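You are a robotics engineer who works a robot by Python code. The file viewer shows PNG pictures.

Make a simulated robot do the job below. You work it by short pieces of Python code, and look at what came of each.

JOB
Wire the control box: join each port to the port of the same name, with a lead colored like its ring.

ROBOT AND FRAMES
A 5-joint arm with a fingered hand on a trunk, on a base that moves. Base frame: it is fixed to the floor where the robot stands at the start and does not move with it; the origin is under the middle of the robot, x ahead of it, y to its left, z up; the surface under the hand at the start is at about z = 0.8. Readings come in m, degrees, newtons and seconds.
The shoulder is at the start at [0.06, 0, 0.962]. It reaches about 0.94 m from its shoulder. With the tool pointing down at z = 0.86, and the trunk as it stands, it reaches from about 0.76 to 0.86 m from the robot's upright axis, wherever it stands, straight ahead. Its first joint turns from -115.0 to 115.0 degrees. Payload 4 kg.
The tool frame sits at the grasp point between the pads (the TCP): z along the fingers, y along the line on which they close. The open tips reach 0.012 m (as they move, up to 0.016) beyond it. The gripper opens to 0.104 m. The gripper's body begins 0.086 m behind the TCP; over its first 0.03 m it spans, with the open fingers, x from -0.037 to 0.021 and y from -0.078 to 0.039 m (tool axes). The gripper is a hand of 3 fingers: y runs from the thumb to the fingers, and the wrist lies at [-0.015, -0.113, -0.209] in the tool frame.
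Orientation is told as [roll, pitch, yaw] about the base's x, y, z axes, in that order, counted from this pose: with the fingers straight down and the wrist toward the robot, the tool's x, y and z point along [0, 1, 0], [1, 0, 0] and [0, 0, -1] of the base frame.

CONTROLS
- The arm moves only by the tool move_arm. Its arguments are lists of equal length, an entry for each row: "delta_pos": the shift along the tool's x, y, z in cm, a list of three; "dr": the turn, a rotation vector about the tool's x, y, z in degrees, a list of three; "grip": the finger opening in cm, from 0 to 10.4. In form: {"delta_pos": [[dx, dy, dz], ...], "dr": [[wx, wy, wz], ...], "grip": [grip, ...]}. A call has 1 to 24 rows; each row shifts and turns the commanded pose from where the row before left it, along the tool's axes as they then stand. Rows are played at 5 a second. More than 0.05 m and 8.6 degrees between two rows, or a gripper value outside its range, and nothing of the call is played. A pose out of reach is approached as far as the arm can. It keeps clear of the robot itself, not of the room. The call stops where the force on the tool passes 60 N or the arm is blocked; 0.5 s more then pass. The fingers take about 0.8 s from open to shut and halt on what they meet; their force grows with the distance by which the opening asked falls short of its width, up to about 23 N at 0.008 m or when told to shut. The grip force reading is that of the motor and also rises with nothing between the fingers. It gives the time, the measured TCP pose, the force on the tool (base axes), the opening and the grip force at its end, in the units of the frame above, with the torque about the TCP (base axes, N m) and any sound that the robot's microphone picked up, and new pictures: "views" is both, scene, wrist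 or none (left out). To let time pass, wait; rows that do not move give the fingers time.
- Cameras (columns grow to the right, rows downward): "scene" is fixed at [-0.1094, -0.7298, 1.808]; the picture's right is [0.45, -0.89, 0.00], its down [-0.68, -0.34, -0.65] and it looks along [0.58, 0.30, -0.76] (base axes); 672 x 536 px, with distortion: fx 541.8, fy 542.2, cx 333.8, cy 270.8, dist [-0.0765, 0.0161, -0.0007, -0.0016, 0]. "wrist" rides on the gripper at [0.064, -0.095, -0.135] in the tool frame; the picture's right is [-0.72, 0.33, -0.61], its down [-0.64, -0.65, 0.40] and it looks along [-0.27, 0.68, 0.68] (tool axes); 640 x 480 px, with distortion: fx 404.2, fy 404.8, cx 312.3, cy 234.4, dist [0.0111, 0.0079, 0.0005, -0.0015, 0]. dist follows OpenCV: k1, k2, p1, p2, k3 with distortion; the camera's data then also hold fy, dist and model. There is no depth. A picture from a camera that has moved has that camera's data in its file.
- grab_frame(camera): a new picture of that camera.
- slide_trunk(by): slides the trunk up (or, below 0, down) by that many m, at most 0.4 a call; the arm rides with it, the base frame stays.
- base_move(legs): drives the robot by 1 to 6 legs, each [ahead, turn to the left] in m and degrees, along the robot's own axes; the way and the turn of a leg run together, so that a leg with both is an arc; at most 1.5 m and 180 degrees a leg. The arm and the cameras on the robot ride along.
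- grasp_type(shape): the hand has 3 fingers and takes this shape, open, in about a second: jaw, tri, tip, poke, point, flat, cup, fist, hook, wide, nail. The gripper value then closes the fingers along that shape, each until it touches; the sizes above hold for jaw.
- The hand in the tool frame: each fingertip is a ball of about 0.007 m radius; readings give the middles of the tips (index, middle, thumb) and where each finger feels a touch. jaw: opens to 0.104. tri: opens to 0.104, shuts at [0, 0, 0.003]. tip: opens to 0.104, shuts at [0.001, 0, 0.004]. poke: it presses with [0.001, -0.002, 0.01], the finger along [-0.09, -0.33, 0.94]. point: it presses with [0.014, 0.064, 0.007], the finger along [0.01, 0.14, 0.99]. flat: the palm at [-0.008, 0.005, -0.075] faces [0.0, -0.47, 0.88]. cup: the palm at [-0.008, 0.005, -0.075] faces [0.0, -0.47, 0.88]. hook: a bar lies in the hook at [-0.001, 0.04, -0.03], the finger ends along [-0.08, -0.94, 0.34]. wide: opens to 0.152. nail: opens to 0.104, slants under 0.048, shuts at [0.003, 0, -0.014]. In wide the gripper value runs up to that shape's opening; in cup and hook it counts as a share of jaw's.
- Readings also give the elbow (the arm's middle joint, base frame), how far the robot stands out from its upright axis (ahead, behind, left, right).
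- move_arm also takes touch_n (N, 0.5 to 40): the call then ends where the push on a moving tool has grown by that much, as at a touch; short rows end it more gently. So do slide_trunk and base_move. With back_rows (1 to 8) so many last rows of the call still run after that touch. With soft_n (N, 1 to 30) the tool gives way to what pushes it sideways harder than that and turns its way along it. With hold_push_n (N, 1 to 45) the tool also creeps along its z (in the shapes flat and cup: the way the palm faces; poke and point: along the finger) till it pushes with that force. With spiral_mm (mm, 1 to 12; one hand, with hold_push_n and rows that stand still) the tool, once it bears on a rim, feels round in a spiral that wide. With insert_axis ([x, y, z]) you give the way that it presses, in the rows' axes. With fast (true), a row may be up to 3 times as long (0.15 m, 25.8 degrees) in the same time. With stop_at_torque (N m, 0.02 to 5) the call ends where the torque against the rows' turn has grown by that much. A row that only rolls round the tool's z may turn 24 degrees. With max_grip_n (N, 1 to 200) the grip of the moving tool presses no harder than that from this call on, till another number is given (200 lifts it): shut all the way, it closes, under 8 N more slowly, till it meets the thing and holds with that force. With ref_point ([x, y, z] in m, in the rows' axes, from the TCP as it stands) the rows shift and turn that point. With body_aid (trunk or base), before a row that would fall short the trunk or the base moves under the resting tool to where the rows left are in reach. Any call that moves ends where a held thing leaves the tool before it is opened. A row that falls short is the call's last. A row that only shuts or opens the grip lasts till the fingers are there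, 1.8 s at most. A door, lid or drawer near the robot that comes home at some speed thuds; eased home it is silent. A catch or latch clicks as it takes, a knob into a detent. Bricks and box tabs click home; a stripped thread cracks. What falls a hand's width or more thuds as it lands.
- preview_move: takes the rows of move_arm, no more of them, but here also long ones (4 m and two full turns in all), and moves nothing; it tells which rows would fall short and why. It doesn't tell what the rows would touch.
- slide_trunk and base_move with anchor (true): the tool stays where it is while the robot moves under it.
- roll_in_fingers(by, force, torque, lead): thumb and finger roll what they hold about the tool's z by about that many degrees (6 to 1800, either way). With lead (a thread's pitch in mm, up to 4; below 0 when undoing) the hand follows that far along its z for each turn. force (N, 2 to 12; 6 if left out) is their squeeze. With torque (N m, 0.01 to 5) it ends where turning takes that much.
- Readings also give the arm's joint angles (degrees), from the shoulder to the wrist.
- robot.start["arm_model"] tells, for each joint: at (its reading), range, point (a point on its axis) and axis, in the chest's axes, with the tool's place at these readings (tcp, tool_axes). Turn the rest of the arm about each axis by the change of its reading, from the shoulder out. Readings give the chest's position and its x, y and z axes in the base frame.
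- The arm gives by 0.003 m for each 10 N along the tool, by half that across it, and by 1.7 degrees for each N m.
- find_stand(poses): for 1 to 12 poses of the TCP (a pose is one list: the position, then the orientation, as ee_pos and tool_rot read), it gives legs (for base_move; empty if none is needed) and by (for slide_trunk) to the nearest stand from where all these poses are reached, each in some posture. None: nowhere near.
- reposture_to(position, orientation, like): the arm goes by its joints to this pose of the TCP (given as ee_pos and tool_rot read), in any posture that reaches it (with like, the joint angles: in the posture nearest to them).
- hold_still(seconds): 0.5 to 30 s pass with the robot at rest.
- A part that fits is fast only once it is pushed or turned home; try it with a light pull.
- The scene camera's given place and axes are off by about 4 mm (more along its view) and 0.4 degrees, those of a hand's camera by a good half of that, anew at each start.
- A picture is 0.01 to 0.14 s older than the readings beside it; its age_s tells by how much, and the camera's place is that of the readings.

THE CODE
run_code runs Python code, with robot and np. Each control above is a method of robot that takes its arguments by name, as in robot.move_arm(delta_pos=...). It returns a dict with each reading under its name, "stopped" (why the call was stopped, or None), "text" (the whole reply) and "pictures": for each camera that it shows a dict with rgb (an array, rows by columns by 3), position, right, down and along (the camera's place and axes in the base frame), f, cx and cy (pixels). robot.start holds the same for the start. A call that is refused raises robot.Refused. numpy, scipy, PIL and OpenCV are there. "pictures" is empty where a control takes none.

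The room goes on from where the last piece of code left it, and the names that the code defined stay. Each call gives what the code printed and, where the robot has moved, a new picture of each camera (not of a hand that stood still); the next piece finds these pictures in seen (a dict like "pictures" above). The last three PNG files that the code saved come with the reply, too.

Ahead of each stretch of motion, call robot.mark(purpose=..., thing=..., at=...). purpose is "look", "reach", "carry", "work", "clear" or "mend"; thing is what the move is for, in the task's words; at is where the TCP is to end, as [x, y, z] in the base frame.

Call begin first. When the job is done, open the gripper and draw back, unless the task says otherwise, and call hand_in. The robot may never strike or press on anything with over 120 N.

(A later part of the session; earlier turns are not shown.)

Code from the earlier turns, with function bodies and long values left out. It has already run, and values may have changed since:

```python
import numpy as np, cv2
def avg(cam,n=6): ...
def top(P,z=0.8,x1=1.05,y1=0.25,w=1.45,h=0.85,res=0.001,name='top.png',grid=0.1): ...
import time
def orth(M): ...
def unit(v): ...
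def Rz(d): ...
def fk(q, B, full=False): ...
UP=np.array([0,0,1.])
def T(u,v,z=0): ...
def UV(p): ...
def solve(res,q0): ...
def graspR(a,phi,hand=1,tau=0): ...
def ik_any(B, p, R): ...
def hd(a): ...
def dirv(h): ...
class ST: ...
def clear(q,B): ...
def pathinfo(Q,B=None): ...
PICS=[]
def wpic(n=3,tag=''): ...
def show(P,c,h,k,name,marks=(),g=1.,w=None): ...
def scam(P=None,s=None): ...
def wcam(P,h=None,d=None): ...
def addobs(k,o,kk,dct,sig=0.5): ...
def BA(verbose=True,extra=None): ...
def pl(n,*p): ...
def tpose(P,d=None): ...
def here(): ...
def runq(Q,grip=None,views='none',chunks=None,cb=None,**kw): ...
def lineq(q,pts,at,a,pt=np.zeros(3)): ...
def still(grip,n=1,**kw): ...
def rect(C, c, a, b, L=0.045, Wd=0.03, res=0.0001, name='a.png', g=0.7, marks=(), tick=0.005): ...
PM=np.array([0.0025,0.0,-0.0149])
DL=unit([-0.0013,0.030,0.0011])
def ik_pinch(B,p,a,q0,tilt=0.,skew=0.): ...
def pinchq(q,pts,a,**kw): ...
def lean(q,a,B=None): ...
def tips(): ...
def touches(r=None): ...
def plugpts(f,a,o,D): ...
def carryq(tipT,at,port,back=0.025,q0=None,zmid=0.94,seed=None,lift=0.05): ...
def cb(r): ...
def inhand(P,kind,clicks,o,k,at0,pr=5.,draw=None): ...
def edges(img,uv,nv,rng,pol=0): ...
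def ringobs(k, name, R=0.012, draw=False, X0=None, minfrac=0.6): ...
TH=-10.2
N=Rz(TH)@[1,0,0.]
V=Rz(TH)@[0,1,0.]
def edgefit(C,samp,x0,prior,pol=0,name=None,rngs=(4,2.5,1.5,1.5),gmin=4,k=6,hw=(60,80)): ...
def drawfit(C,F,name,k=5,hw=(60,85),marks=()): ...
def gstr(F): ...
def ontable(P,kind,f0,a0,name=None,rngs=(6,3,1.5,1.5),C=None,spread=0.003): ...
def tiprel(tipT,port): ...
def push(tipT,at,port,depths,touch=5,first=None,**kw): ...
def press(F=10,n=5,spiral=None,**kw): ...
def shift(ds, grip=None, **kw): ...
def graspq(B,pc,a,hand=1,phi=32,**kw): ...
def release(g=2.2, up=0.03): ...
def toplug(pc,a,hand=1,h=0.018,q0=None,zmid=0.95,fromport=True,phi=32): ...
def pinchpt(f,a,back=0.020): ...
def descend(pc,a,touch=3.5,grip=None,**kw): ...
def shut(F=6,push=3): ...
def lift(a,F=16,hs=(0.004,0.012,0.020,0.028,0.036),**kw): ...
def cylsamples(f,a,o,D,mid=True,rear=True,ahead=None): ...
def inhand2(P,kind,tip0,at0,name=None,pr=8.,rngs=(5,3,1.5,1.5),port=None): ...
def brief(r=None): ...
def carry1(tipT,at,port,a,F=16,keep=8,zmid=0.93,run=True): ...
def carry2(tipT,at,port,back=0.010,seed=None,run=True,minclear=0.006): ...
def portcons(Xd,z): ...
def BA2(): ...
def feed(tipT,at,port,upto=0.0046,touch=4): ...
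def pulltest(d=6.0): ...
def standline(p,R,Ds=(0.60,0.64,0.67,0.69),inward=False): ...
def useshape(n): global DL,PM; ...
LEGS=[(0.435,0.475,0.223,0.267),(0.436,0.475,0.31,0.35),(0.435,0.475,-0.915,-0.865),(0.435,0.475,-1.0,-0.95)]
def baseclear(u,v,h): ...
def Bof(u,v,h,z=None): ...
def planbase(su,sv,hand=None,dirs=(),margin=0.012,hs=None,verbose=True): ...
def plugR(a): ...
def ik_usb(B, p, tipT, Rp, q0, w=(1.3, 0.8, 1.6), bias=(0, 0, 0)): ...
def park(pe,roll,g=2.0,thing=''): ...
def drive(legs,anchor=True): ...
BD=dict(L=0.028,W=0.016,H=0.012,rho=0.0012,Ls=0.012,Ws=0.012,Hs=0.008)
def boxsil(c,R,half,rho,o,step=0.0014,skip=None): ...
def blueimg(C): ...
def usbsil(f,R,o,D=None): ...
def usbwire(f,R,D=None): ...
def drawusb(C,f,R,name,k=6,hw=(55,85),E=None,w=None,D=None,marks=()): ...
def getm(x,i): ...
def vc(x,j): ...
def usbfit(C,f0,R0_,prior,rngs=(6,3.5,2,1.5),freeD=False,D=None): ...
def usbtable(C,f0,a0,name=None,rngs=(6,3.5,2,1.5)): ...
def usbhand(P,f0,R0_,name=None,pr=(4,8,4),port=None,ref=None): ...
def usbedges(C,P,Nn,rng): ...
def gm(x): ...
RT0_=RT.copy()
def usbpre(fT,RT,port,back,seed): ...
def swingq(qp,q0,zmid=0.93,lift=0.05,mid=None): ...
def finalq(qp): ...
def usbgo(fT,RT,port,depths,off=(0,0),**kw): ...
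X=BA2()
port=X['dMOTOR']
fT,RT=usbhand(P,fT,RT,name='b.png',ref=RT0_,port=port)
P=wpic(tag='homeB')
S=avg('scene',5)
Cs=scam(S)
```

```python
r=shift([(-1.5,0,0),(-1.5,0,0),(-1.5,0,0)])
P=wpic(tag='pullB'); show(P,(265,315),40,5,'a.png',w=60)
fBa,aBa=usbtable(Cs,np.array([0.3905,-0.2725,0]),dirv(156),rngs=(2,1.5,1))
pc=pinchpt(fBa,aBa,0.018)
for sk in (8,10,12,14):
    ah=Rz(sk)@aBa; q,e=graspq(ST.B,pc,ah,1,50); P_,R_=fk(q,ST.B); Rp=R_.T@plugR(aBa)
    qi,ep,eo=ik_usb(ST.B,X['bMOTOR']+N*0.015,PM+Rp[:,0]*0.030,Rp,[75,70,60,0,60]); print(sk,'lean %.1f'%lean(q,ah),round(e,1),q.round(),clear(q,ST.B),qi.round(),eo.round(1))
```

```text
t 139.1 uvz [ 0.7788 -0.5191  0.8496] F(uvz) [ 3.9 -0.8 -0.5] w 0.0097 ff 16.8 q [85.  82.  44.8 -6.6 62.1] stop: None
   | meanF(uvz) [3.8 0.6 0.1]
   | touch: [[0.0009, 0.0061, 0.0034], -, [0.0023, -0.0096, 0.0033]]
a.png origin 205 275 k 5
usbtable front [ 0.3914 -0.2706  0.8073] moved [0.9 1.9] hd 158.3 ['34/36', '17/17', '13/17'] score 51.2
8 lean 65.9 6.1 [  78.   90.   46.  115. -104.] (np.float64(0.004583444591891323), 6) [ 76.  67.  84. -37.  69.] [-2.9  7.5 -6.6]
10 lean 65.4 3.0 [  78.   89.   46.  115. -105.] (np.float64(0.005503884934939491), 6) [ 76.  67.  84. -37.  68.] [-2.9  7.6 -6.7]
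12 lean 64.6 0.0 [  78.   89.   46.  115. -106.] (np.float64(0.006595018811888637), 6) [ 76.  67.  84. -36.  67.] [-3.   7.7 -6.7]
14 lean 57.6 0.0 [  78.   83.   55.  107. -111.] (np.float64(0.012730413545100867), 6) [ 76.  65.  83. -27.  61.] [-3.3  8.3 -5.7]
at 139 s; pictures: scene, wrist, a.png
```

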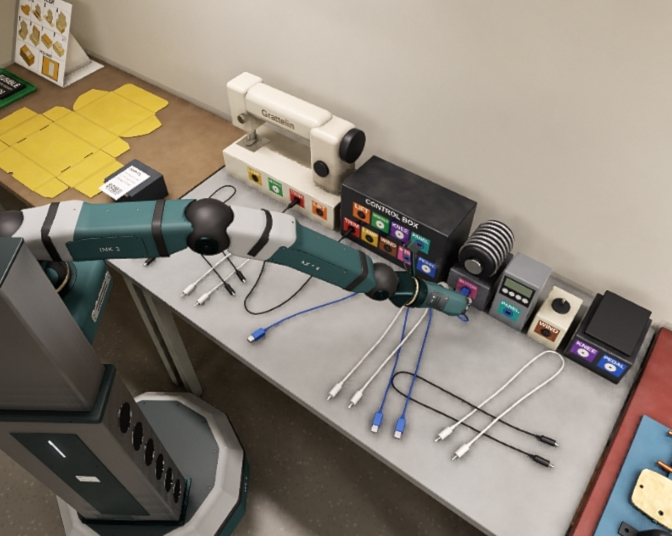

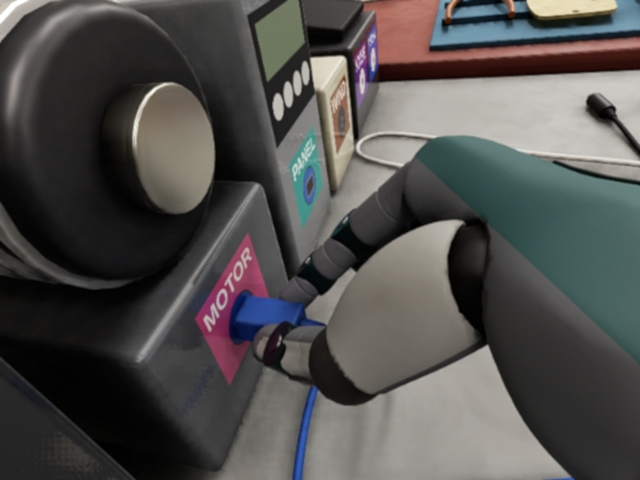

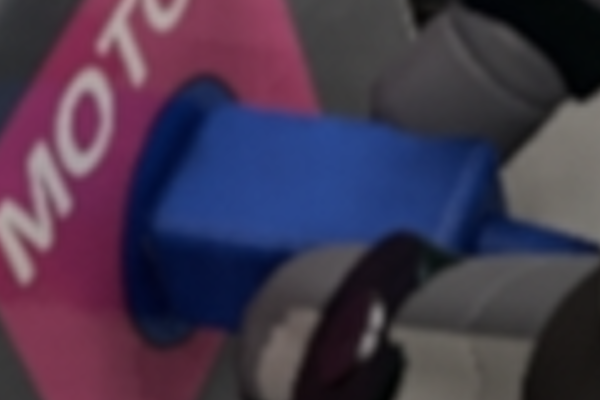

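```python
from scipy.optimize import brentq
def pickskew(B,pc,a,phi,hand=1):
    R=graspR(a,phi,hand); q,_=ik_any(B,pc-R@PM,R)
    def res(q):
        P,R=fk(q,B); d=R@DL; ah=unit(np.cross(d,UP))*1; ah*=np.sign(ah@a)
        return np.r_[(P+R@PM-pc)*1000,d[2]*100,(R[:,2]@ah-np.sin(np.radians(phi)))*100]
    q,e=solve(res,q); d=fk(q,B)[1]@DL; ah=unit(np.cross(d,UP)); ah*=np.sign(ah@a)
    return q,e,(hd(ah)-hd(a)+180)%360-180
for su,sv in [(0.19,0.14),(0.19,0.17),(0.19,0.20),(0.19,0.23),(0.17,0.17),(0.17,0.2),(0.21,0.12)]:
  for phi in (44,52):
    B=Bof(su-0.06,sv,0); q,e,sk=pickskew(B,pc,aBa,phi); R_=fk(q,B)[1]; o=[]
    for ak in (aBa,Rz(sk)@aBa):
        Rp=R_.T@plugR(ak); qi,ep,eo=ik_usb(B,X['bMOTOR']+N*0.015,PM+Rp[:,0]*0.030,Rp,[45,70,60,0,60]); o.append((eo.round(1).tolist(),qi[2].round()))
    print(su,sv,phi,'skew %.1f e %.1f'%(sk,e),q.round(),o)
```

```text
0.19 0.14 44 skew 13.5 e 0.0 [  47.   79.   56.  101. -122.] [([-2.2, 5.8, -2.8], np.float64(70.0)), ([2.2, -5.0, 3.0], np.float64(73.0))]
0.19 0.14 52 skew 9.9 e 0.0 [  47.   86.   45.  110. -115.] [([-2.3, 6.1, -3.6], np.float64(74.0)), ([1.0, -2.2, 1.6], np.float64(75.0))]
0.19 0.17 44 skew 10.9 e 0.0 [  50.   84.   44.  107. -122.] [([-1.8, 5.0, -2.4], np.float64(64.0)), ([1.6, -3.9, 2.2], np.float64(66.0))]
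0.19 0.17 52 skew 7.8 e 2.3 [  50.   91.   33.  115. -116.] [([-1.9, 5.2, -2.9], np.float64(67.0)), ([0.6, -1.4, 0.9], np.float64(68.0))]
0.19 0.2 44 skew 8.8 e 1.4 [  52.   92.   28.  115. -123.] [([-1.5, 4.3, -2.0], np.float64(56.0)), ([1.2, -3.0, 1.6], np.float64(58.0))]
0.19 0.2 52 skew 6.7 e 8.9 [  52.   92.   27.  115. -119.] [([-1.5, 4.4, -2.0], np.float64(56.0)), ([0.5, -1.2, 0.6], np.float64(58.0))]
0.19 0.23 44 skew 8.1 e 9.2 [  54.   94.   21.  115. -125.] [([-1.2, 3.5, -1.4], np.float64(39.0)), ([1.1, -2.9, 1.2], np.float64(44.0))]
0.19 0.23 52 skew 5.8 e 16.6 [  54.   94.   21.  115. -121.] [([-1.2, 3.7, -1.4], np.float64(40.0)), ([0.4, -1.0, 0.4], np.float64(44.0))]
0.17 0.17 44 skew 12.8 e 0.0 [  48.   88.   36.  111. -122.] [([-2.2, 5.8, -2.7], np.float64(58.0)), ([2.0, -4.6, 2.7], np.float64(61.0))]
0.17 0.17 52 skew 10.3 e 5.3 [  48.   91.   31.  115. -118.] [([-2.2, 5.9, -3.0], np.float64(60.0)), ([1.1, -2.6, 1.6], np.float64(62.0))]
0.17 0.2 44 skew 11.3 e 4.7 [  50.   93.   25.  115. -124.] [([-1.8, 4.9, -2.1], np.float64(46.0)), ([1.7, -4.2, 2.1], np.float64(50.0))]
0.17 0.2 52 skew 9.1 e 12.2 [  50.   93.   25.  115. -120.] [([-1.8, 5.0, -2.1], np.float64(46.0)), ([1.0, -2.4, 1.2], np.float64(50.0))]
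0.21 0.12 44 skew 13.3 e 0.0 [  47.   74.   67.   95. -122.] [([-2.1, 5.6, -2.7], np.float64(79.0)), ([2.3, -5.1, 3.0], np.float64(81.0))]
0.21 0.12 52 skew 9.7 e 0.0 [  47.   80.   58.  103. -115.] [([-2.2, 5.8, -3.4], np.float64(82.0)), ([1.0, -2.3, 1.6], np.float64(83.0))]
at 139 s; pictures: none, as the robot has not moved
```

```python
lib=r'''
LP=np.array([(L[0],y) for L in LEGS for y in np.linspace(L[2],L[3],4)])
def bclear(u,v,h):
    u,v,h=[np.atleast_1d(x).astype(float)[:,None] for x in (u,v,h)]; c,s_=np.cos(np.radians(h)),np.sin(np.radians(h))
    dx,dy=LP[:,0]-u,LP[:,1]-v; x=dx*c+dy*s_; y=-dx*s_+dy*c
    d=np.minimum(np.hypot(x,y)-0.288,np.hypot(np.maximum(abs(x)-0.10,0),np.maximum(abs(y)-0.326,0))).min(1)
    col=np.max([u+c*x-s_*y for x in (-0.27,-0.08) for y in (-0.16,0.16)],0)[:,0]
    return np.minimum(d,0.382-col)
def trace(legs,u,v,h):
    out=[(u,v,h)]
    for d,t in legs:
        for i in range(8):
            u+=d/8*np.cos(np.radians(h+t/16)); v+=d/8*np.sin(np.radians(h+t/16)); h+=t/8; out.append((u,v,h))
    return np.array(out)
def planbase(su,sv,hand=None,dirs=(),margin=0.012,hs=None,n=3,rs=(0,0.05,0.1,0.15,0.22),fs=(0,0.04,0.08,0.13,0.2)):
    u0,v0,_=UV(ST.B[:3]); h0=ST.B[3]-TH; out=[]; wrap=lambda x:(x+180)%360-180; c0=bclear(u0,v0,h0)[0]
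    hu=None if hand is None else UV(hand)
    for h in (np.arange(-132,133,4.) if hs is None else hs):
        e=np.array([np.cos(np.radians(h)),np.sin(np.radians(h))]); c=np.array([su,sv])-0.06*e
        if bclear(*c,h)[0]<margin or any(abs(h-d)>106 for d in dirs): continue
        for r_ in rs:
          for f_ in fs:
            A=np.array([u0,v0])-r_*np.array([np.cos(np.radians(h0)),np.sin(np.radians(h0))]); Bb=c-f_*e
            D=np.linalg.norm(Bb-A); g=hd(Bb-A); k=lambda t: 1/np.sinc(t/360.)
            for sg in (1,-1):
                m=wrap(g if sg>0 else g+180); t1=wrap(m-h0); t2=wrap(h-m)
                for mid in ([[0,t1],[sg*D,0],[0,t2]],[[0,t1-t2],[sg*D*k(2*t2),2*t2]],[[sg*D*k(2*t1),2*t1],[0,t2-t1]]):
                    if max(abs(l[1]) for l in mid)>175: continue
                    legs=[l for l in [[-r_,0]]+mid+[[f_,0]] if abs(l[0])>0.002 or abs(l[1])>1.]
                    out.append((sum(abs(l[1])+abs(l[0])*200+20 for l in legs),h,legs,c))
    out.sort(key=lambda o:o[0]); res=[]
    for cost,h,legs,c in out:
        tr=trace(legs,u0,v0,h0); cl=bclear(*tr.T).min()
        if cl<min(margin,c0-0.001): continue
        if hu is not None:
            sx=tr[:,0]+0.06*np.cos(np.radians(tr[:,2])); sy=tr[:,1]+0.06*np.sin(np.radians(tr[:,2])); d=np.hypot(hu[1]-sy,hu[0]-sx)
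            if abs(wrap(tr[:,2]-np.degrees(np.arctan2(hu[1]-sy,hu[0]-sx)))).max()>104 or d.min()<0.27 or d.max()>0.66: continue
        res.append(np.round(legs,3).tolist()); print('  base cost %.0f hd %.0f clear %.3f'%(cost,h,cl),res[-1],c.round(3))
        if len(res)>=n: break
    return res
'''
open('lib21.py','w').write(lib); exec(lib)
pe=T(0.55,-0.17,0.94)
t0=time.time(); L1=planbase(0.19,0.17,hand=pe,dirs=(-55,-40)); print('free'); planbase(0.19,0.17,dirs=(-55,-40)); print(time.time()-t0)
```

```text
base cost 151 hd 48 clear 0.013 [[-0.1, 0.0], [0.0, 24.301], [0.166, -13.256]] [0.15  0.125]
  base cost 154 hd 48 clear 0.013 [[-0.15, 0.0], [0.0, 16.148], [0.214, -5.103]] [0.15  0.125]
  base cost 157 hd 48 clear 0.013 [[-0.1, 0.0], [0.0, 17.673], [0.165, 0.0], [0.0, -6.628]] [0.15  0.125]
free
  base cost 146 hd 48 clear 0.013 [[0.0, 41.097], [0.076, 0.0], [0.0, -30.051]] [0.15  0.125]
  base cost 151 hd 48 clear 0.013 [[-0.1, 0.0], [0.0, 24.301], [0.166, -13.256]] [0.15  0.125]
  base cost 153 hd 48 clear 0.013 [[-0.05, 0.0], [0.0, 25.021], [0.119, 0.0], [0.0, -13.976]] [0.15  0.125]
0.21078228950500488
at 139 s; pictures: none, as the robot has not moved
```

```python
L1=planbase(0.187,0.168,dirs=(-55,-40),hs=[32,36,40],n=2)
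P=park(T(0.55,-0.29,0.94),-20,g=2.7,thing="blue lead's plug in the motor's MOTOR port")
S=avg('scene',4); fBa,aBa=usbtable(scam(S),fBa,aBa,rngs=(2,1.5,1)); pc=pinchpt(fBa,aBa,0.018)
robot.mark(purpose="reach",thing="blue lead for MOTOR, second plug",at=pc.tolist())
r=drive(L1[0],anchor=False)
for phi in (46,48,50):
    q,e,sk=pickskew(ST.B,pc,aBa,phi); print(phi,sk,e,q.round())
```

```text
base cost 169 hd 40 clear 0.019 [[0.0, 47.967], [0.079, 0.0], [0.0, -44.922]] [0.141 0.129]
  base cost 170 hd 40 clear 0.020 [[-0.05, 0.0], [0.0, 29.702], [0.118, 0.0], [0.0, -26.657]] [0.141 0.129]
rows 15 min clear 0.078 part 5 row 0 qmin [ 83.  44.  60. -10. -20.] qmax [88. 72. 84. 52. 59.]
t 143.4 uvz [ 0.547  -0.2895  0.9421] F(uvz) [-0.6  0.2  0.3] w 0.0272 ff 0.0 q [ 83.   43.3  84.2  52.6 -20.1] stop: None
usbtable front [ 0.3914 -0.2705  0.8073] moved [0.  0.1] hd 158.1 ['34/36', '17/17', '13/17'] score 51.7
t 148.7 uvz [ 0.5748 -0.187   0.9401] F(uvz) [ 0.1  0.  -0.2] w 0.0272 ff 0.1 q [ 83.   43.5  84.1  52.5 -20. ] stop: None
centre [0.141 0.129 1.142] hd 40.3 shoulder [0.187 0.168 1.142]
46 10.658907434738694 2.2889039179840717e-13 [  90.   86.   41.  110. -121.]
48 9.73198981339263 4.3532271148153984e-13 [  90.   88.   37.  112. -119.]
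50 8.931067610743042 0.3255890532523477 [  90.   91.   34.  115. -117.]
at 149 s; pictures: scene, wrist
```

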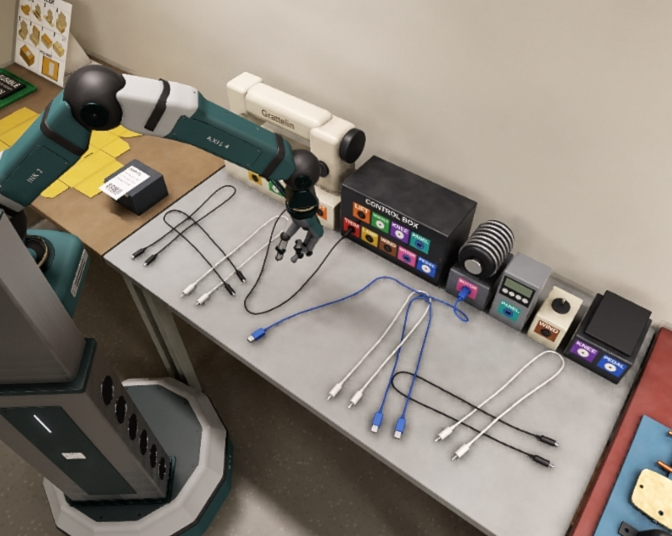

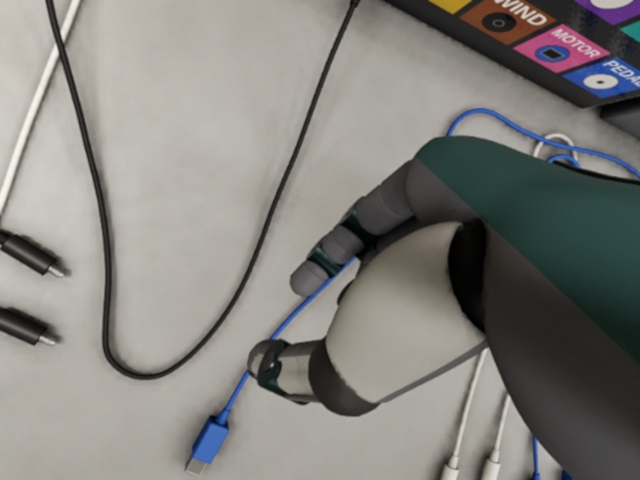

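```python
P=wpic(tag='parkB2'); print([ringobs(P['id'],n_) for n_ in ('bWIND','bMOTOR','bPEDAL')])
fBa,aBa=usbtable(wcam(P),fBa,aBa); pc=pinchpt(fBa,aBa,0.018)
q,e,sk=pickskew(ST.B,pc,aBa,47); ah=Rz(sk)@aBa; print(sk)
Q=toplug(pc,ah,fromport=False,zmid=0.92,h=0.012,phi=47); pathinfo(Q)
r=runq(Q,grip=3.0); brief(); P=wpic(tag='pregraspB2')
fBa,aBa=usbtable(wcam(P),fBa,aBa,name='b.png'); pc=pinchpt(fBa,aBa,0.018)+np.cross(aBa,UP)*0.001
h=descend(pc,ah)
if h<0.0015:
    shut(F=10); P=wpic(tag='gripB2'); print(ST.r['fingertips'])
    f2,a2=usbtable(wcam(P),fBa,aBa); p,R=tpose(P); fT,RT=R.T@(f2-p),R.T@plugR(a2); RT0_=RT.copy(); fT,RT=usbhand(P,fT,RT,name='a.png')
```

```text
[('bWIND', [0.6, -0.3], np.float64(1.0), np.float64(-0.16)), ('bMOTOR', [0.9, -0.5], np.float64(1.0), np.float64(-0.03)), ('bPEDAL', [1.4, -0.8], np.float64(1.0), np.float64(-0.32))]
usbtable front [ 0.3904 -0.2697  0.8072] moved [-1.   0.8] hd 157.6 ['34/36', '16/17', '6/17'] score 48.2
10.590674562004835
grasp [  90.   87.   40.  111. -120.] err 0.0 lean 47.0 clear (np.float64(0.021372343737082872), 6)
rows 16 min clear 0.033 part 6 row 15 qmin [  83.   45.   42.   55. -120.] qmax [ 90.  85.  82. 111. -24.]
t 152.3 uvz [ 0.4521 -0.1992  0.8219] F(uvz) [ 0.5 -0.3  0.5] w 0.0285 ff 0.0 q [  89.8   84.5   42.5  110.2 -119.8] stop: None
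usbtable front [ 0.3914 -0.2711  0.8072] moved [ 0.9 -1.4] hd 158.4 ['18/36', '17/17', '8/17'] score 38.0
b.png origin [185 274] k 6
t 154.3 uvz [ 0.4545 -0.2     0.8125] F(uvz) [0.3 0.1 1.3] w 0.0296 ff 0.1 q [  89.5   87.9   37.8  111.9 -119.4] stop: stopped in row 8: the force on the tool changed by as much as was asked
   | touch: [-, -, [-0.0049, -0.0242, 0.0115]]
tips-pc mm [[5.3, 21.8, 1.6], [-4.3, -22.0, 2.1]] lean 47.3
at 154 s; pictures: scene, wrist, b.png
```

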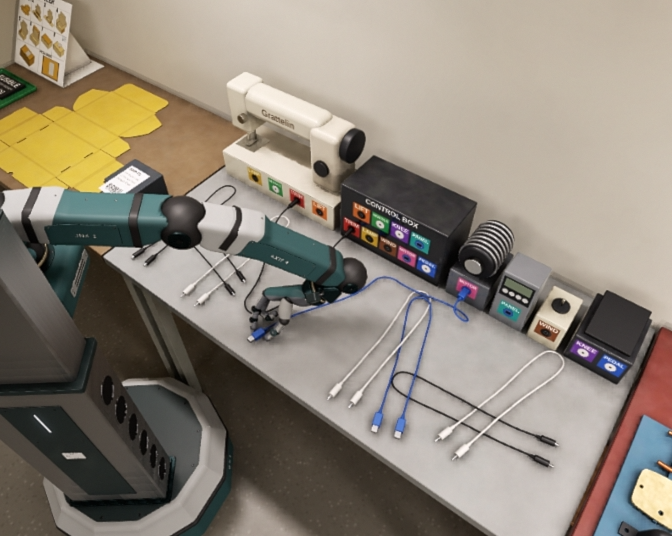

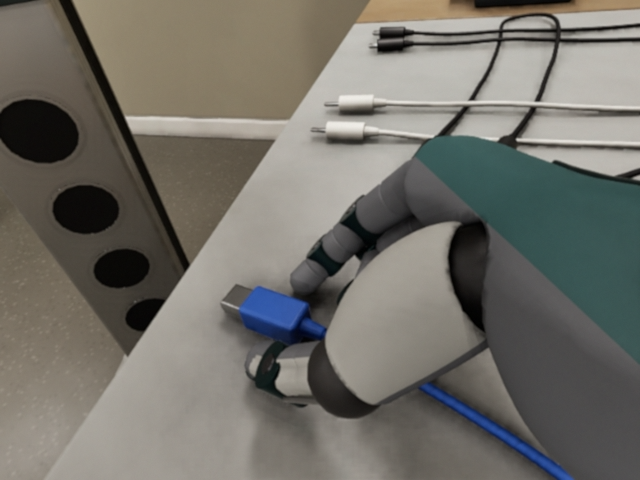

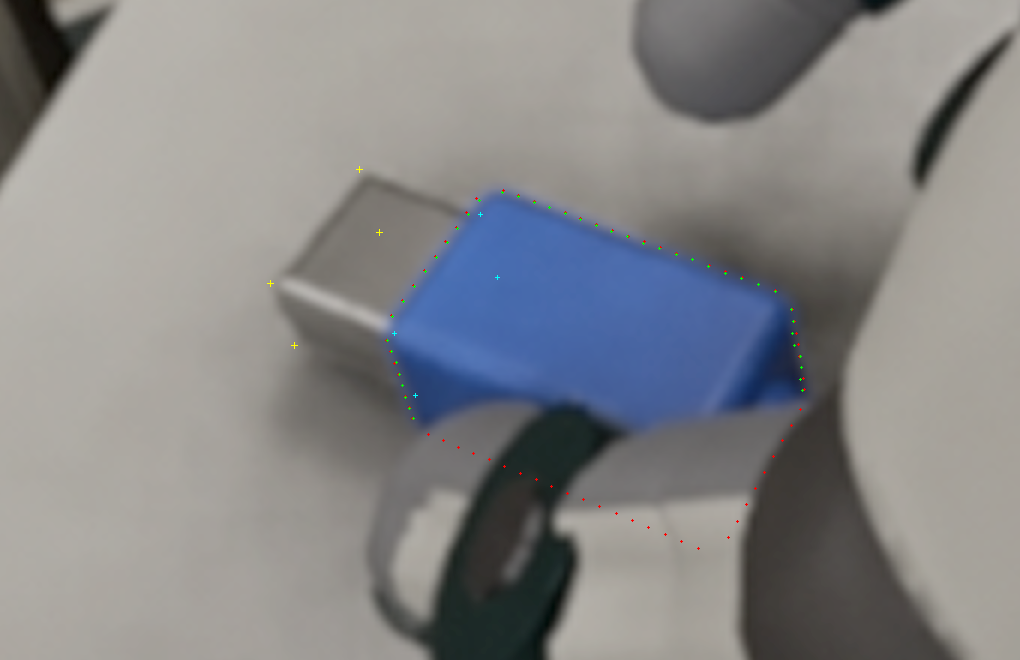

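```python
shut(F=10,push=4); P=wpic(tag='gripB2'); print(ST.r['fingertips'])
f2,a2=usbtable(wcam(P),fBa,aBa); p,R=tpose(P); fT,RT=R.T@(f2-p),R.T@plugR(a2); RT0_=RT.copy(); fT,RT=usbhand(P,fT,RT)
port=X['bMOTOR']
robot.mark(purpose="carry",thing="blue lead's second plug to the control box's MOTOR port",at=(port-N*0.04).tolist())
p,R=here(); pm=p+R@PM
Ql=lineq(ST.q,[pm+UP*h for h in (0,0.003,0.009,0.017,0.025)],R.T@ah,ah,PM)
r=runq(Ql,max_grip_n=14); brief(); print(r['fingertips'])
P=wpic(tag='liftB2'); fT,RT=usbhand(P,fT,RT,name='a.png',ref=RT0_)
qp,qi=usbpre(fT,RT,port,0.012,[80,70,60,-10,60])
```

```text
t 156.5 uvz [ 0.4549 -0.1998  0.8122] F(uvz) [-0.3 -1.6  3.1] w 0.0112 ff 9.6 q [  89.5   88.    37.6  112.  -119.3] stop: None
   | meanF(uvz) [-0.6 -1.3  3.6]
   | touch: [[0.0002, 0.0079, 0.0047], -, [-0.0008, -0.01, 0.0039]]
[[0.4121, -0.2648, 0.8099], [0.4069, -0.2904, 0.81]]
[[0.0003, 0.012, 0.0039], [-0.0089, -0.0034, -0.0576], [0.0, -0.0141, 0.003]]
usbtable front [ 0.3911 -0.2708  0.8074] moved [-0.2  0.3] hd 161.1 ['22/36', '17/17', '6/17'] score 38.4
usbhand lean 47.7 skew 5.6 turned(r,p,y) [ 1.1  0.2 -0.1] sd [0.3 0.4 0.6 0.7 0.6 0.4] pinch at [-19.1  -0.1   0.7] ['22/36', '17/17', '5/17'] score 39.0
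t 158.1 uvz [ 0.4534 -0.2008  0.8347] F(uvz) [-0.  -0.3 -0.7] w 0.0093 ff 6.1 q [  89.6   83.3   43.1  111.2 -119.4] stop: None
   | touch: [[0.0014, 0.0071, 0.0049], -, [0.0003, -0.0085, 0.0033]]
[[0.0002, 0.0124, 0.0053], [-0.0079, -0.0026, -0.0589], [0.0, -0.0141, 0.003]]
usbhand lean 48.7 skew 3.8 turned(r,p,y) [1.2 1.3 1.7] sd [0.3 0.4 0.6 0.6 0.6 0.4] pinch at [-18.9   0.3   1.2] ['23/36', '17/17', '7/17'] score 42.3
a.png origin [165 257] k 6
pre [ 86.  68.  74. -20.  58.] rot err [-1.   2.8 -1.6] home [ 84.  71.  67. -17.  59.] [-0.5  1.4 -0.8] pos err 0.0 0.0 clear (np.float64(0.03337002131258883), 6)
at 158 s; pictures: scene, wrist, a.png
```

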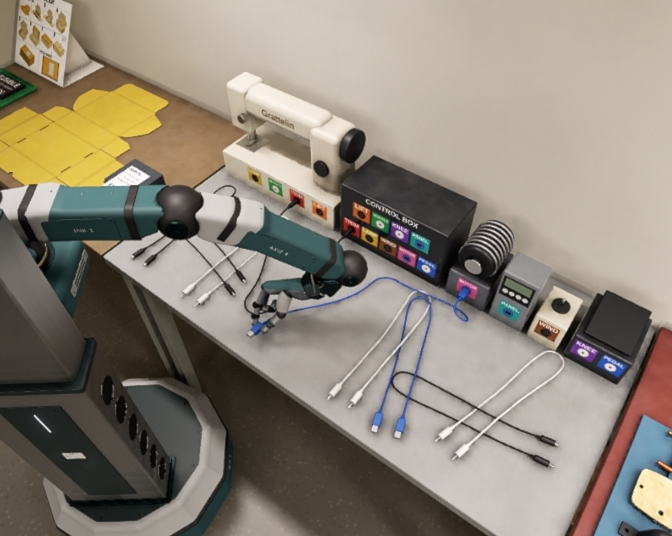

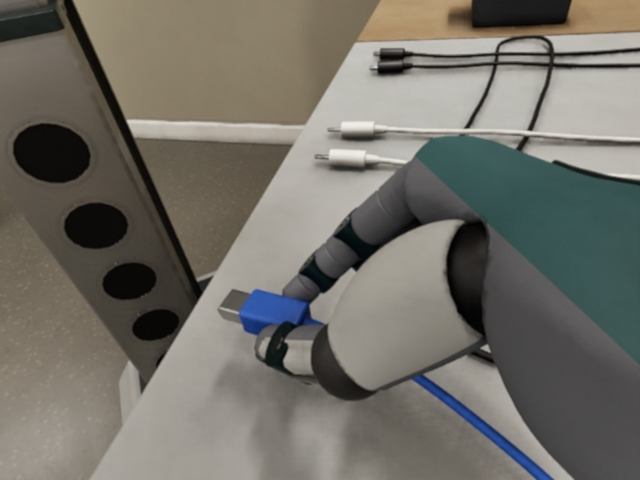

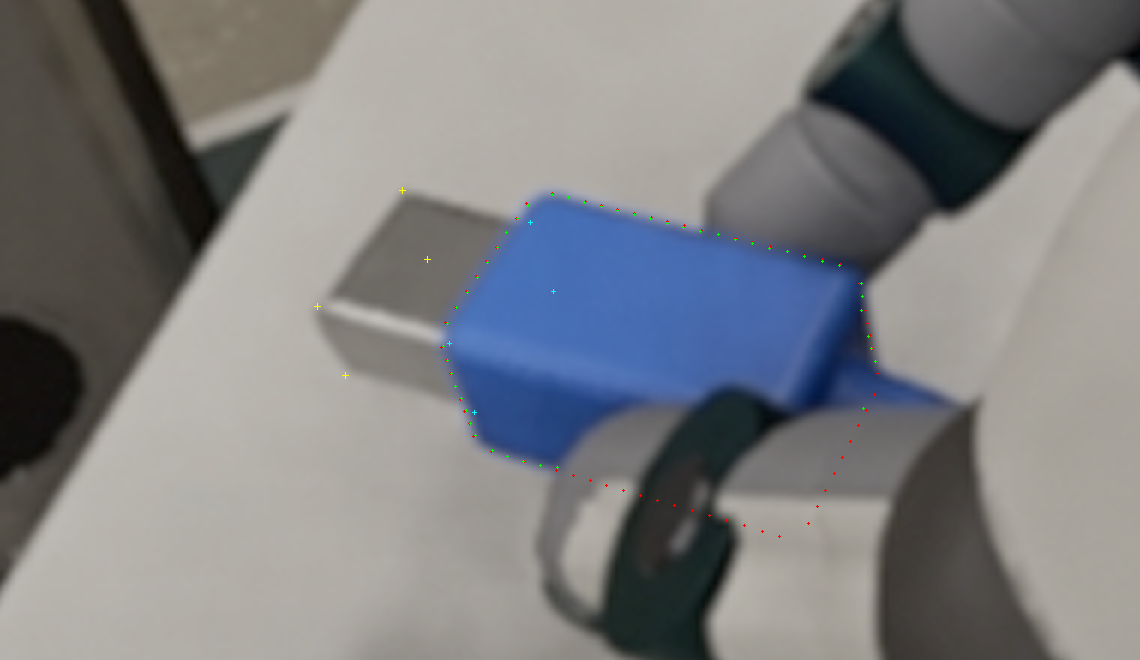

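```python
Q=swingq(qp,ST.q); n=min(24,len(Q)-7)
r=runq(Q[:n]); brief(); P=wpic(tag='carryB2'); fT,RT=usbhand(P,fT,RT,name='b.png',ref=RT0_)
print([ringobs(P['id'],n_) for n_ in X if n_[0]=='b']); X=BA2(); port=X['bMOTOR']
qp,qi=usbpre(fT,RT,port,0.007,qp)
tip=fT+RT[:,0]*BD['Ls']; eo=ik_usb(ST.B,port+N*0.004,tip,RT,qp)[2]
if ST.score>20 and abs(eo[1])<4.5 and not r['stopped']:
    Q=finalq(qp); r=runq(Q); brief(); P=wpic(tag='preB2'); print([ringobs(P['id'],n_) for n_ in X if n_[0]=='b'])
    X=BA2(); port=X['bMOTOR']; print(UV(port)); fT,RT=usbhand(P,fT,RT,name='a.png',ref=RT0_,port=port)
```

```text
rows 29 min clear 0.064 part 6 row 28 qmin [  86.   48.   47.  -20. -119.] qmax [ 90.  79.  88. 111.  58.]
t 162.8 uvz [ 0.6354 -0.3176  0.9039] F(uvz) [ 0.2  0.2 -0.8] w 0.0115 ff 6.0 q [89.8 48.6 85.1 14.6 16.2] stop: None
   | touch: [[0.0008, 0.0066, 0.0038], -, [0.0009, -0.0081, 0.003]]
usbhand lean 46.9 skew 3.8 turned(r,p,y) [ 0.6 -0.5  1.8] sd [0.3 0.4 0.6 0.7 0.6 0.4] pinch at [-18.7  -0.    1.2] ['22/36', '17/17', '7/17'] score 42.1
b.png origin [165 257] k 6
[None, None, None, ('bMOTOR', [2.1, -2.9], np.float64(1.0), np.float64(-0.14)), None, None, ('bPEDAL', [1.8, -2.7], np.float64(1.0), np.float64(-0.49)), None, ('bWIND', [2.7, -3.3], np.float64(1.0), np.float64(-0.31))]
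pre [ 85.  68.  72. -17.  57.] rot err [-0.8  2.1 -1.1] home [ 84.  71.  66. -14.  59.] [-0.4  0.9 -0.5] pos err 0.0 0.0 clear (np.float64(0.03196672458344986), 6)
rows 8 min clear 0.058 part 6 row 7 qmin [ 85.  49.  72. -17.  20.] qmax [90. 68. 85. 11. 57.]
t 164.9 uvz [ 0.7612 -0.3586  0.8502] F(uvz) [-0.6 -1.   0.3] w 0.0117 ff 6.2 q [ 85.7  68.2  71.9 -16.9  56.9] stop: None
   | touch: [[0.0017, 0.007, 0.0041], -, [0.0011, -0.0083, 0.0024]]
[('bKNEE', [2.1, -0.2], np.float64(1.0), np.float64(-1.32)), None, None, ('bMOTOR', [1.3, 0.0], np.float64(0.92), np.float64(0.03)), None, ('bPANEL', [1.1, 0.8], np.float64(1.0), np.float64(0.38)), ('bPEDAL', [0.6, 0.3], np.float64(1.0), np.float64(-0.51)), None, ('bWIND', [2.4, -0.9], np.float64(1.0), np.float64(-0.13))]
[ 0.8029 -0.3558  0.846 ]
usbhand lean 45.5 skew 4.1 turned(r,p,y) [ 1.7 -2.   1.4] sd [0.3 0.4 0.6 0.7 0.6 0.5] pinch at [-18.9   0.1   2.9] ['17/36', '17/17', '5/17'] score 33.0
   tip-port [-6.9 -2.7 -0.1] rot err (roll,pitch,yaw) [ 0.   0.8 -1.4]
a.png origin [164 256] k 6
at 165 s; pictures: scene, wrist, b.png, a.png
```

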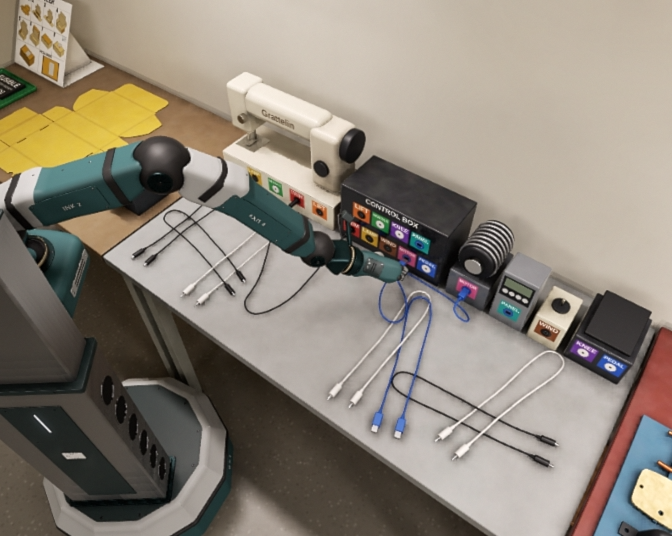

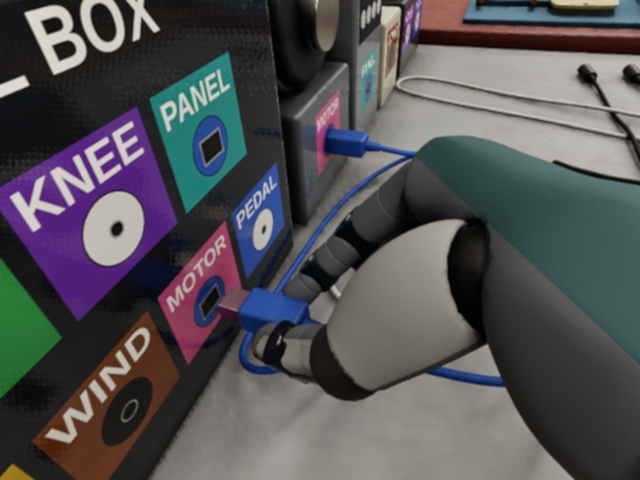

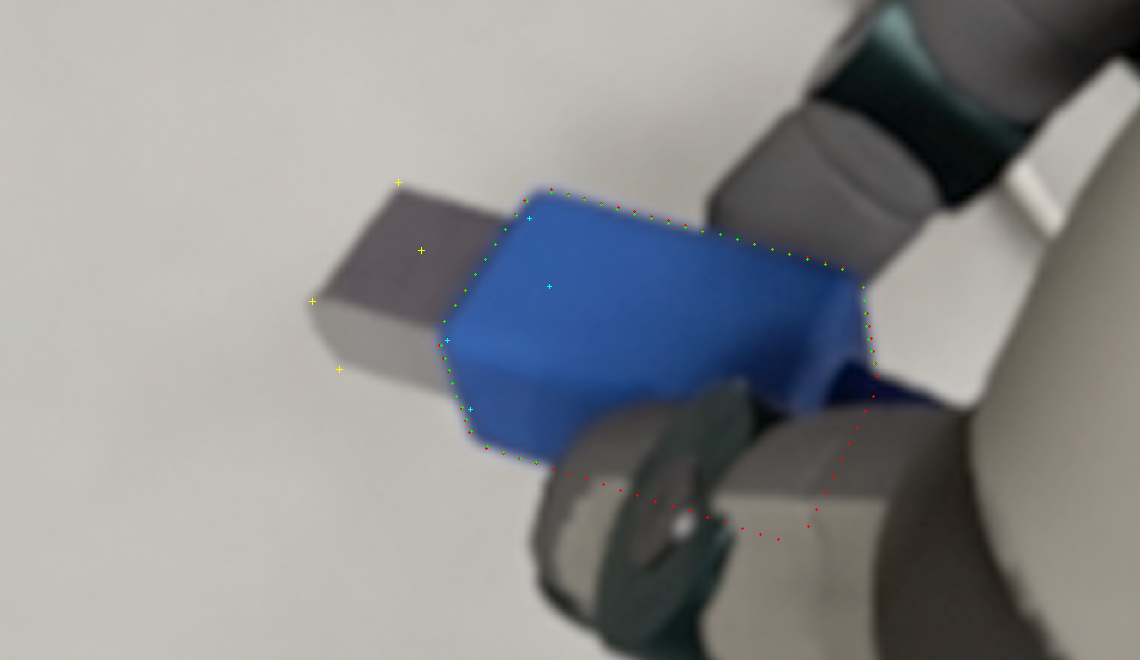

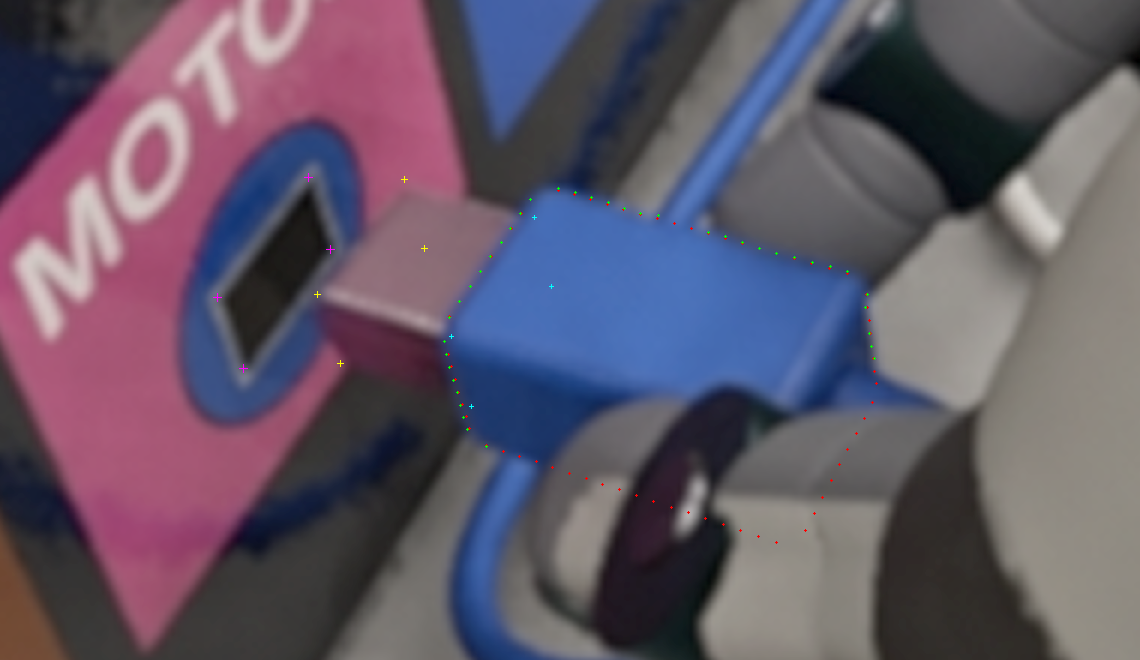

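```python
Pc=[P_ for P_ in PICS if P_['tag']=='carryB2'][-1]; f1,R1=usbhand(Pc,fT,RT)
fT=(fT+f1)/2; RT=orth(RT+R1); print(tiprel(fT+RT[:,0]*BD['Ls'],port))
robot.mark(purpose="work",thing="blue lead's second plug into the control box's MOTOR port",at=(port-N*0.015).tolist())
usbgo(fT,RT,port,[-0.0055,-0.004,-0.003])
P=wpic(tag='nearB2'); [ringobs(P['id'],n_) for n_ in ('bKNEE','bPANEL','bPEDAL','bWIND')]; X=BA2(); port=X['bMOTOR']
f3,R3=usbhand(P,fT,RT,ref=RT0_,port=port); print(tiprel(fT+RT[:,0]*BD['Ls'],port))
usbgo(fT,RT,port,[-0.0025,-0.001,0.0005,0.002,0.0035,0.005],touch_n=4)
P=wpic(tag='fedB2'); f3,R3=usbhand(P,fT,RT,name='a.png',ref=RT0_,port=port)
```

```text
usbhand lean 46.9 skew 3.7 turned(r,p,y) [-1.1  1.4  0.4] sd [0.3 0.4 0.6 0.7 0.6 0.4] pinch at [-18.8  -0.1   1.4] ['22/36', '17/17', '7/17'] score 42.1
[-7.3 -2.2 -0. ]
t 165.8 uvz [ 0.7666 -0.3572  0.8507] F(uvz) [0.1 0.1 1.2] w 0.0117 ff 5.4 q [ 85.3  68.5  71.1 -16.3  57.1] stop: None
   | touch: [[0.0015, 0.0063, 0.004], -, [0.0015, -0.0087, 0.0029]]
tip-port (if not slid) [-2.9 -1.1 -0. ]
usbhand lean 45.4 skew 4.4 turned(r,p,y) [ 2.4 -2.   1.2] sd [0.3 0.4 0.6 0.7 0.6 0.5] pinch at [-19.    0.2   2.9] ['20/36', '17/17', '5/17'] score 35.4
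   tip-port [-2.4 -1.6  1. ] rot err (roll,pitch,yaw) [ 0.8  0.7 -1.5]
[-2.8 -1.   1. ]
t 167.8 uvz [ 0.7707 -0.3561  0.8513] F(uvz) [-3.2  0.1  0.2] w 0.0103 ff 11.3 q [ 85.   69.2  69.9 -16.   57. ] stop: stopped in row 6: the force on the tool changed by as much as was asked
   | touch: [[0.001, 0.0082, 0.0038], -, [0.0013, -0.0078, 0.0023]]
tip-port (if not slid) [1.2 0.2 0.9]
usbhand lean 45.5 skew 3.3 turned(r,p,y) [ 1.9 -1.9  2.2] sd [0.3 0.4 0.6 0.7 0.7 0.5] pinch at [-18.3   0.4   1.9] ['22/36', '17/17', '4/17'] score 34.7
   tip-port [1.6 0.4 1.4] rot err (roll,pitch,yaw) [ 0.2  0.6 -0. ]
a.png origin [166 256] k 6
at 168 s; pictures: scene, wrist, a.png
```

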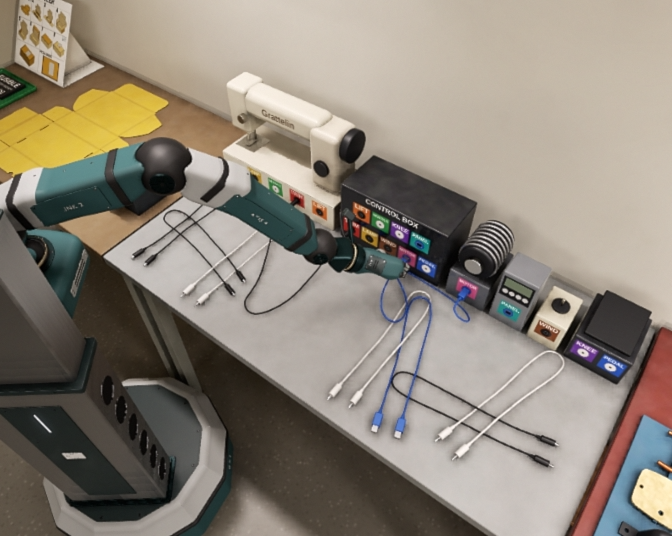

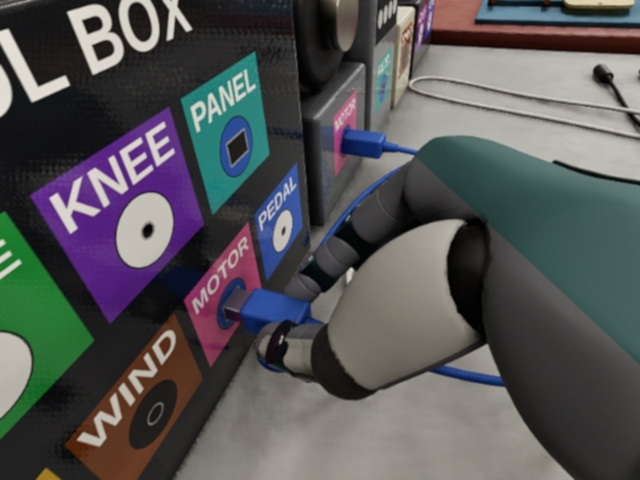

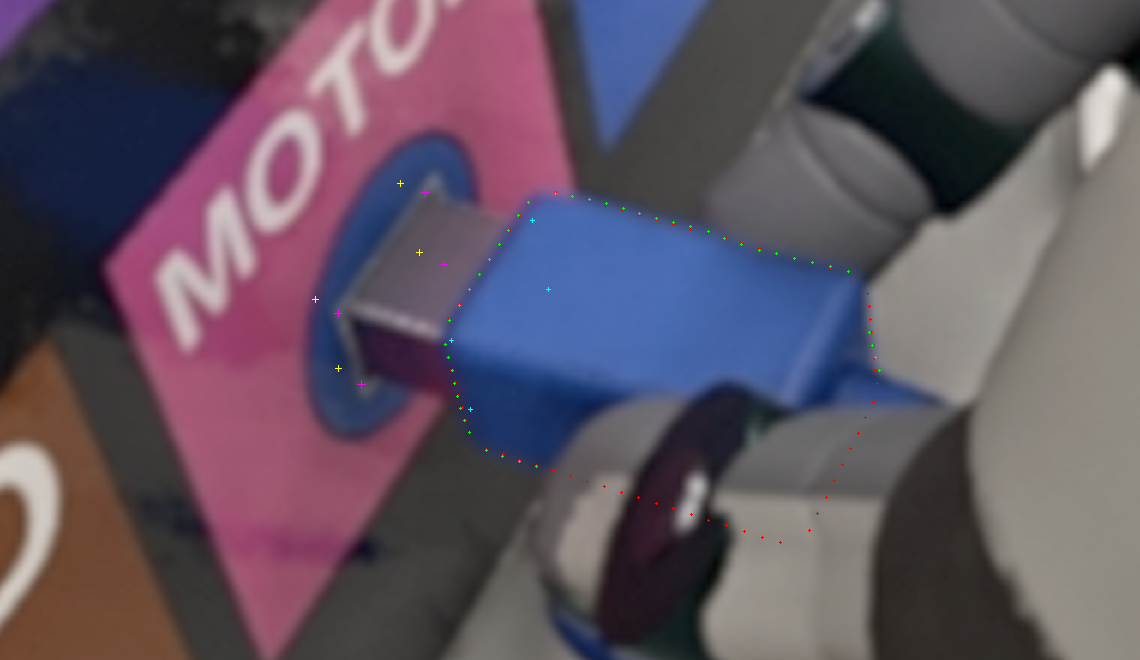

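```python
r=shift([(1,0,-0.7)]+[(u,0,-0.9) for u in (3,5,7,9,11,13,14.5,15.5)],touch_n=14,max_grip_n=17); print(tiprel(fT+RT[:,0]*BD['Ls'],port))
P=wpic(tag='homeB2'); show(P,(265,310),40,5,'a.png',w=60);
if 'snap' in r['text']:
    F=-UV(r['force'])[0]; d=F*0.5+1.8; r=shift([(-d*.4,0,0),(-d*.75,0,0),(-d,0,0),(-d,0,0),(-d,0,0)]); P=wpic(tag='pullB2'); show(P,(265,310),40,5,'b.png',w=60);
```

```text
t 169.8 uvz [ 0.7826 -0.3557  0.8497] F(uvz) [-13.9  -1.8   1. ] w 0.0104 ff 16.7 q [ 84.4  70.6  66.3 -12.6  58.2] stop: None
   | touch: [[0.0009, 0.008, 0.0035], -, [0.0006, -0.0086, 0.0019]]
   | heard: snap
[13.   0.6 -0.8]
a.png origin 205 270 k 5
t 170.9 uvz [ 0.7808 -0.3557  0.8486] F(uvz) [ 1.9 -1.1  0.3] w 0.0104 ff 17.7 q [ 84.6  70.2  67.9 -14.8  57.7] stop: None
   | meanF(uvz) [ 1.7 -2.3  0.2]
   | touch: [[0.0008, 0.0079, 0.0039], -, [0.0025, -0.0088, 0.0034]]
b.png origin 205 270 k 5
at 171 s; pictures: scene, wrist, a.png, b.png
```

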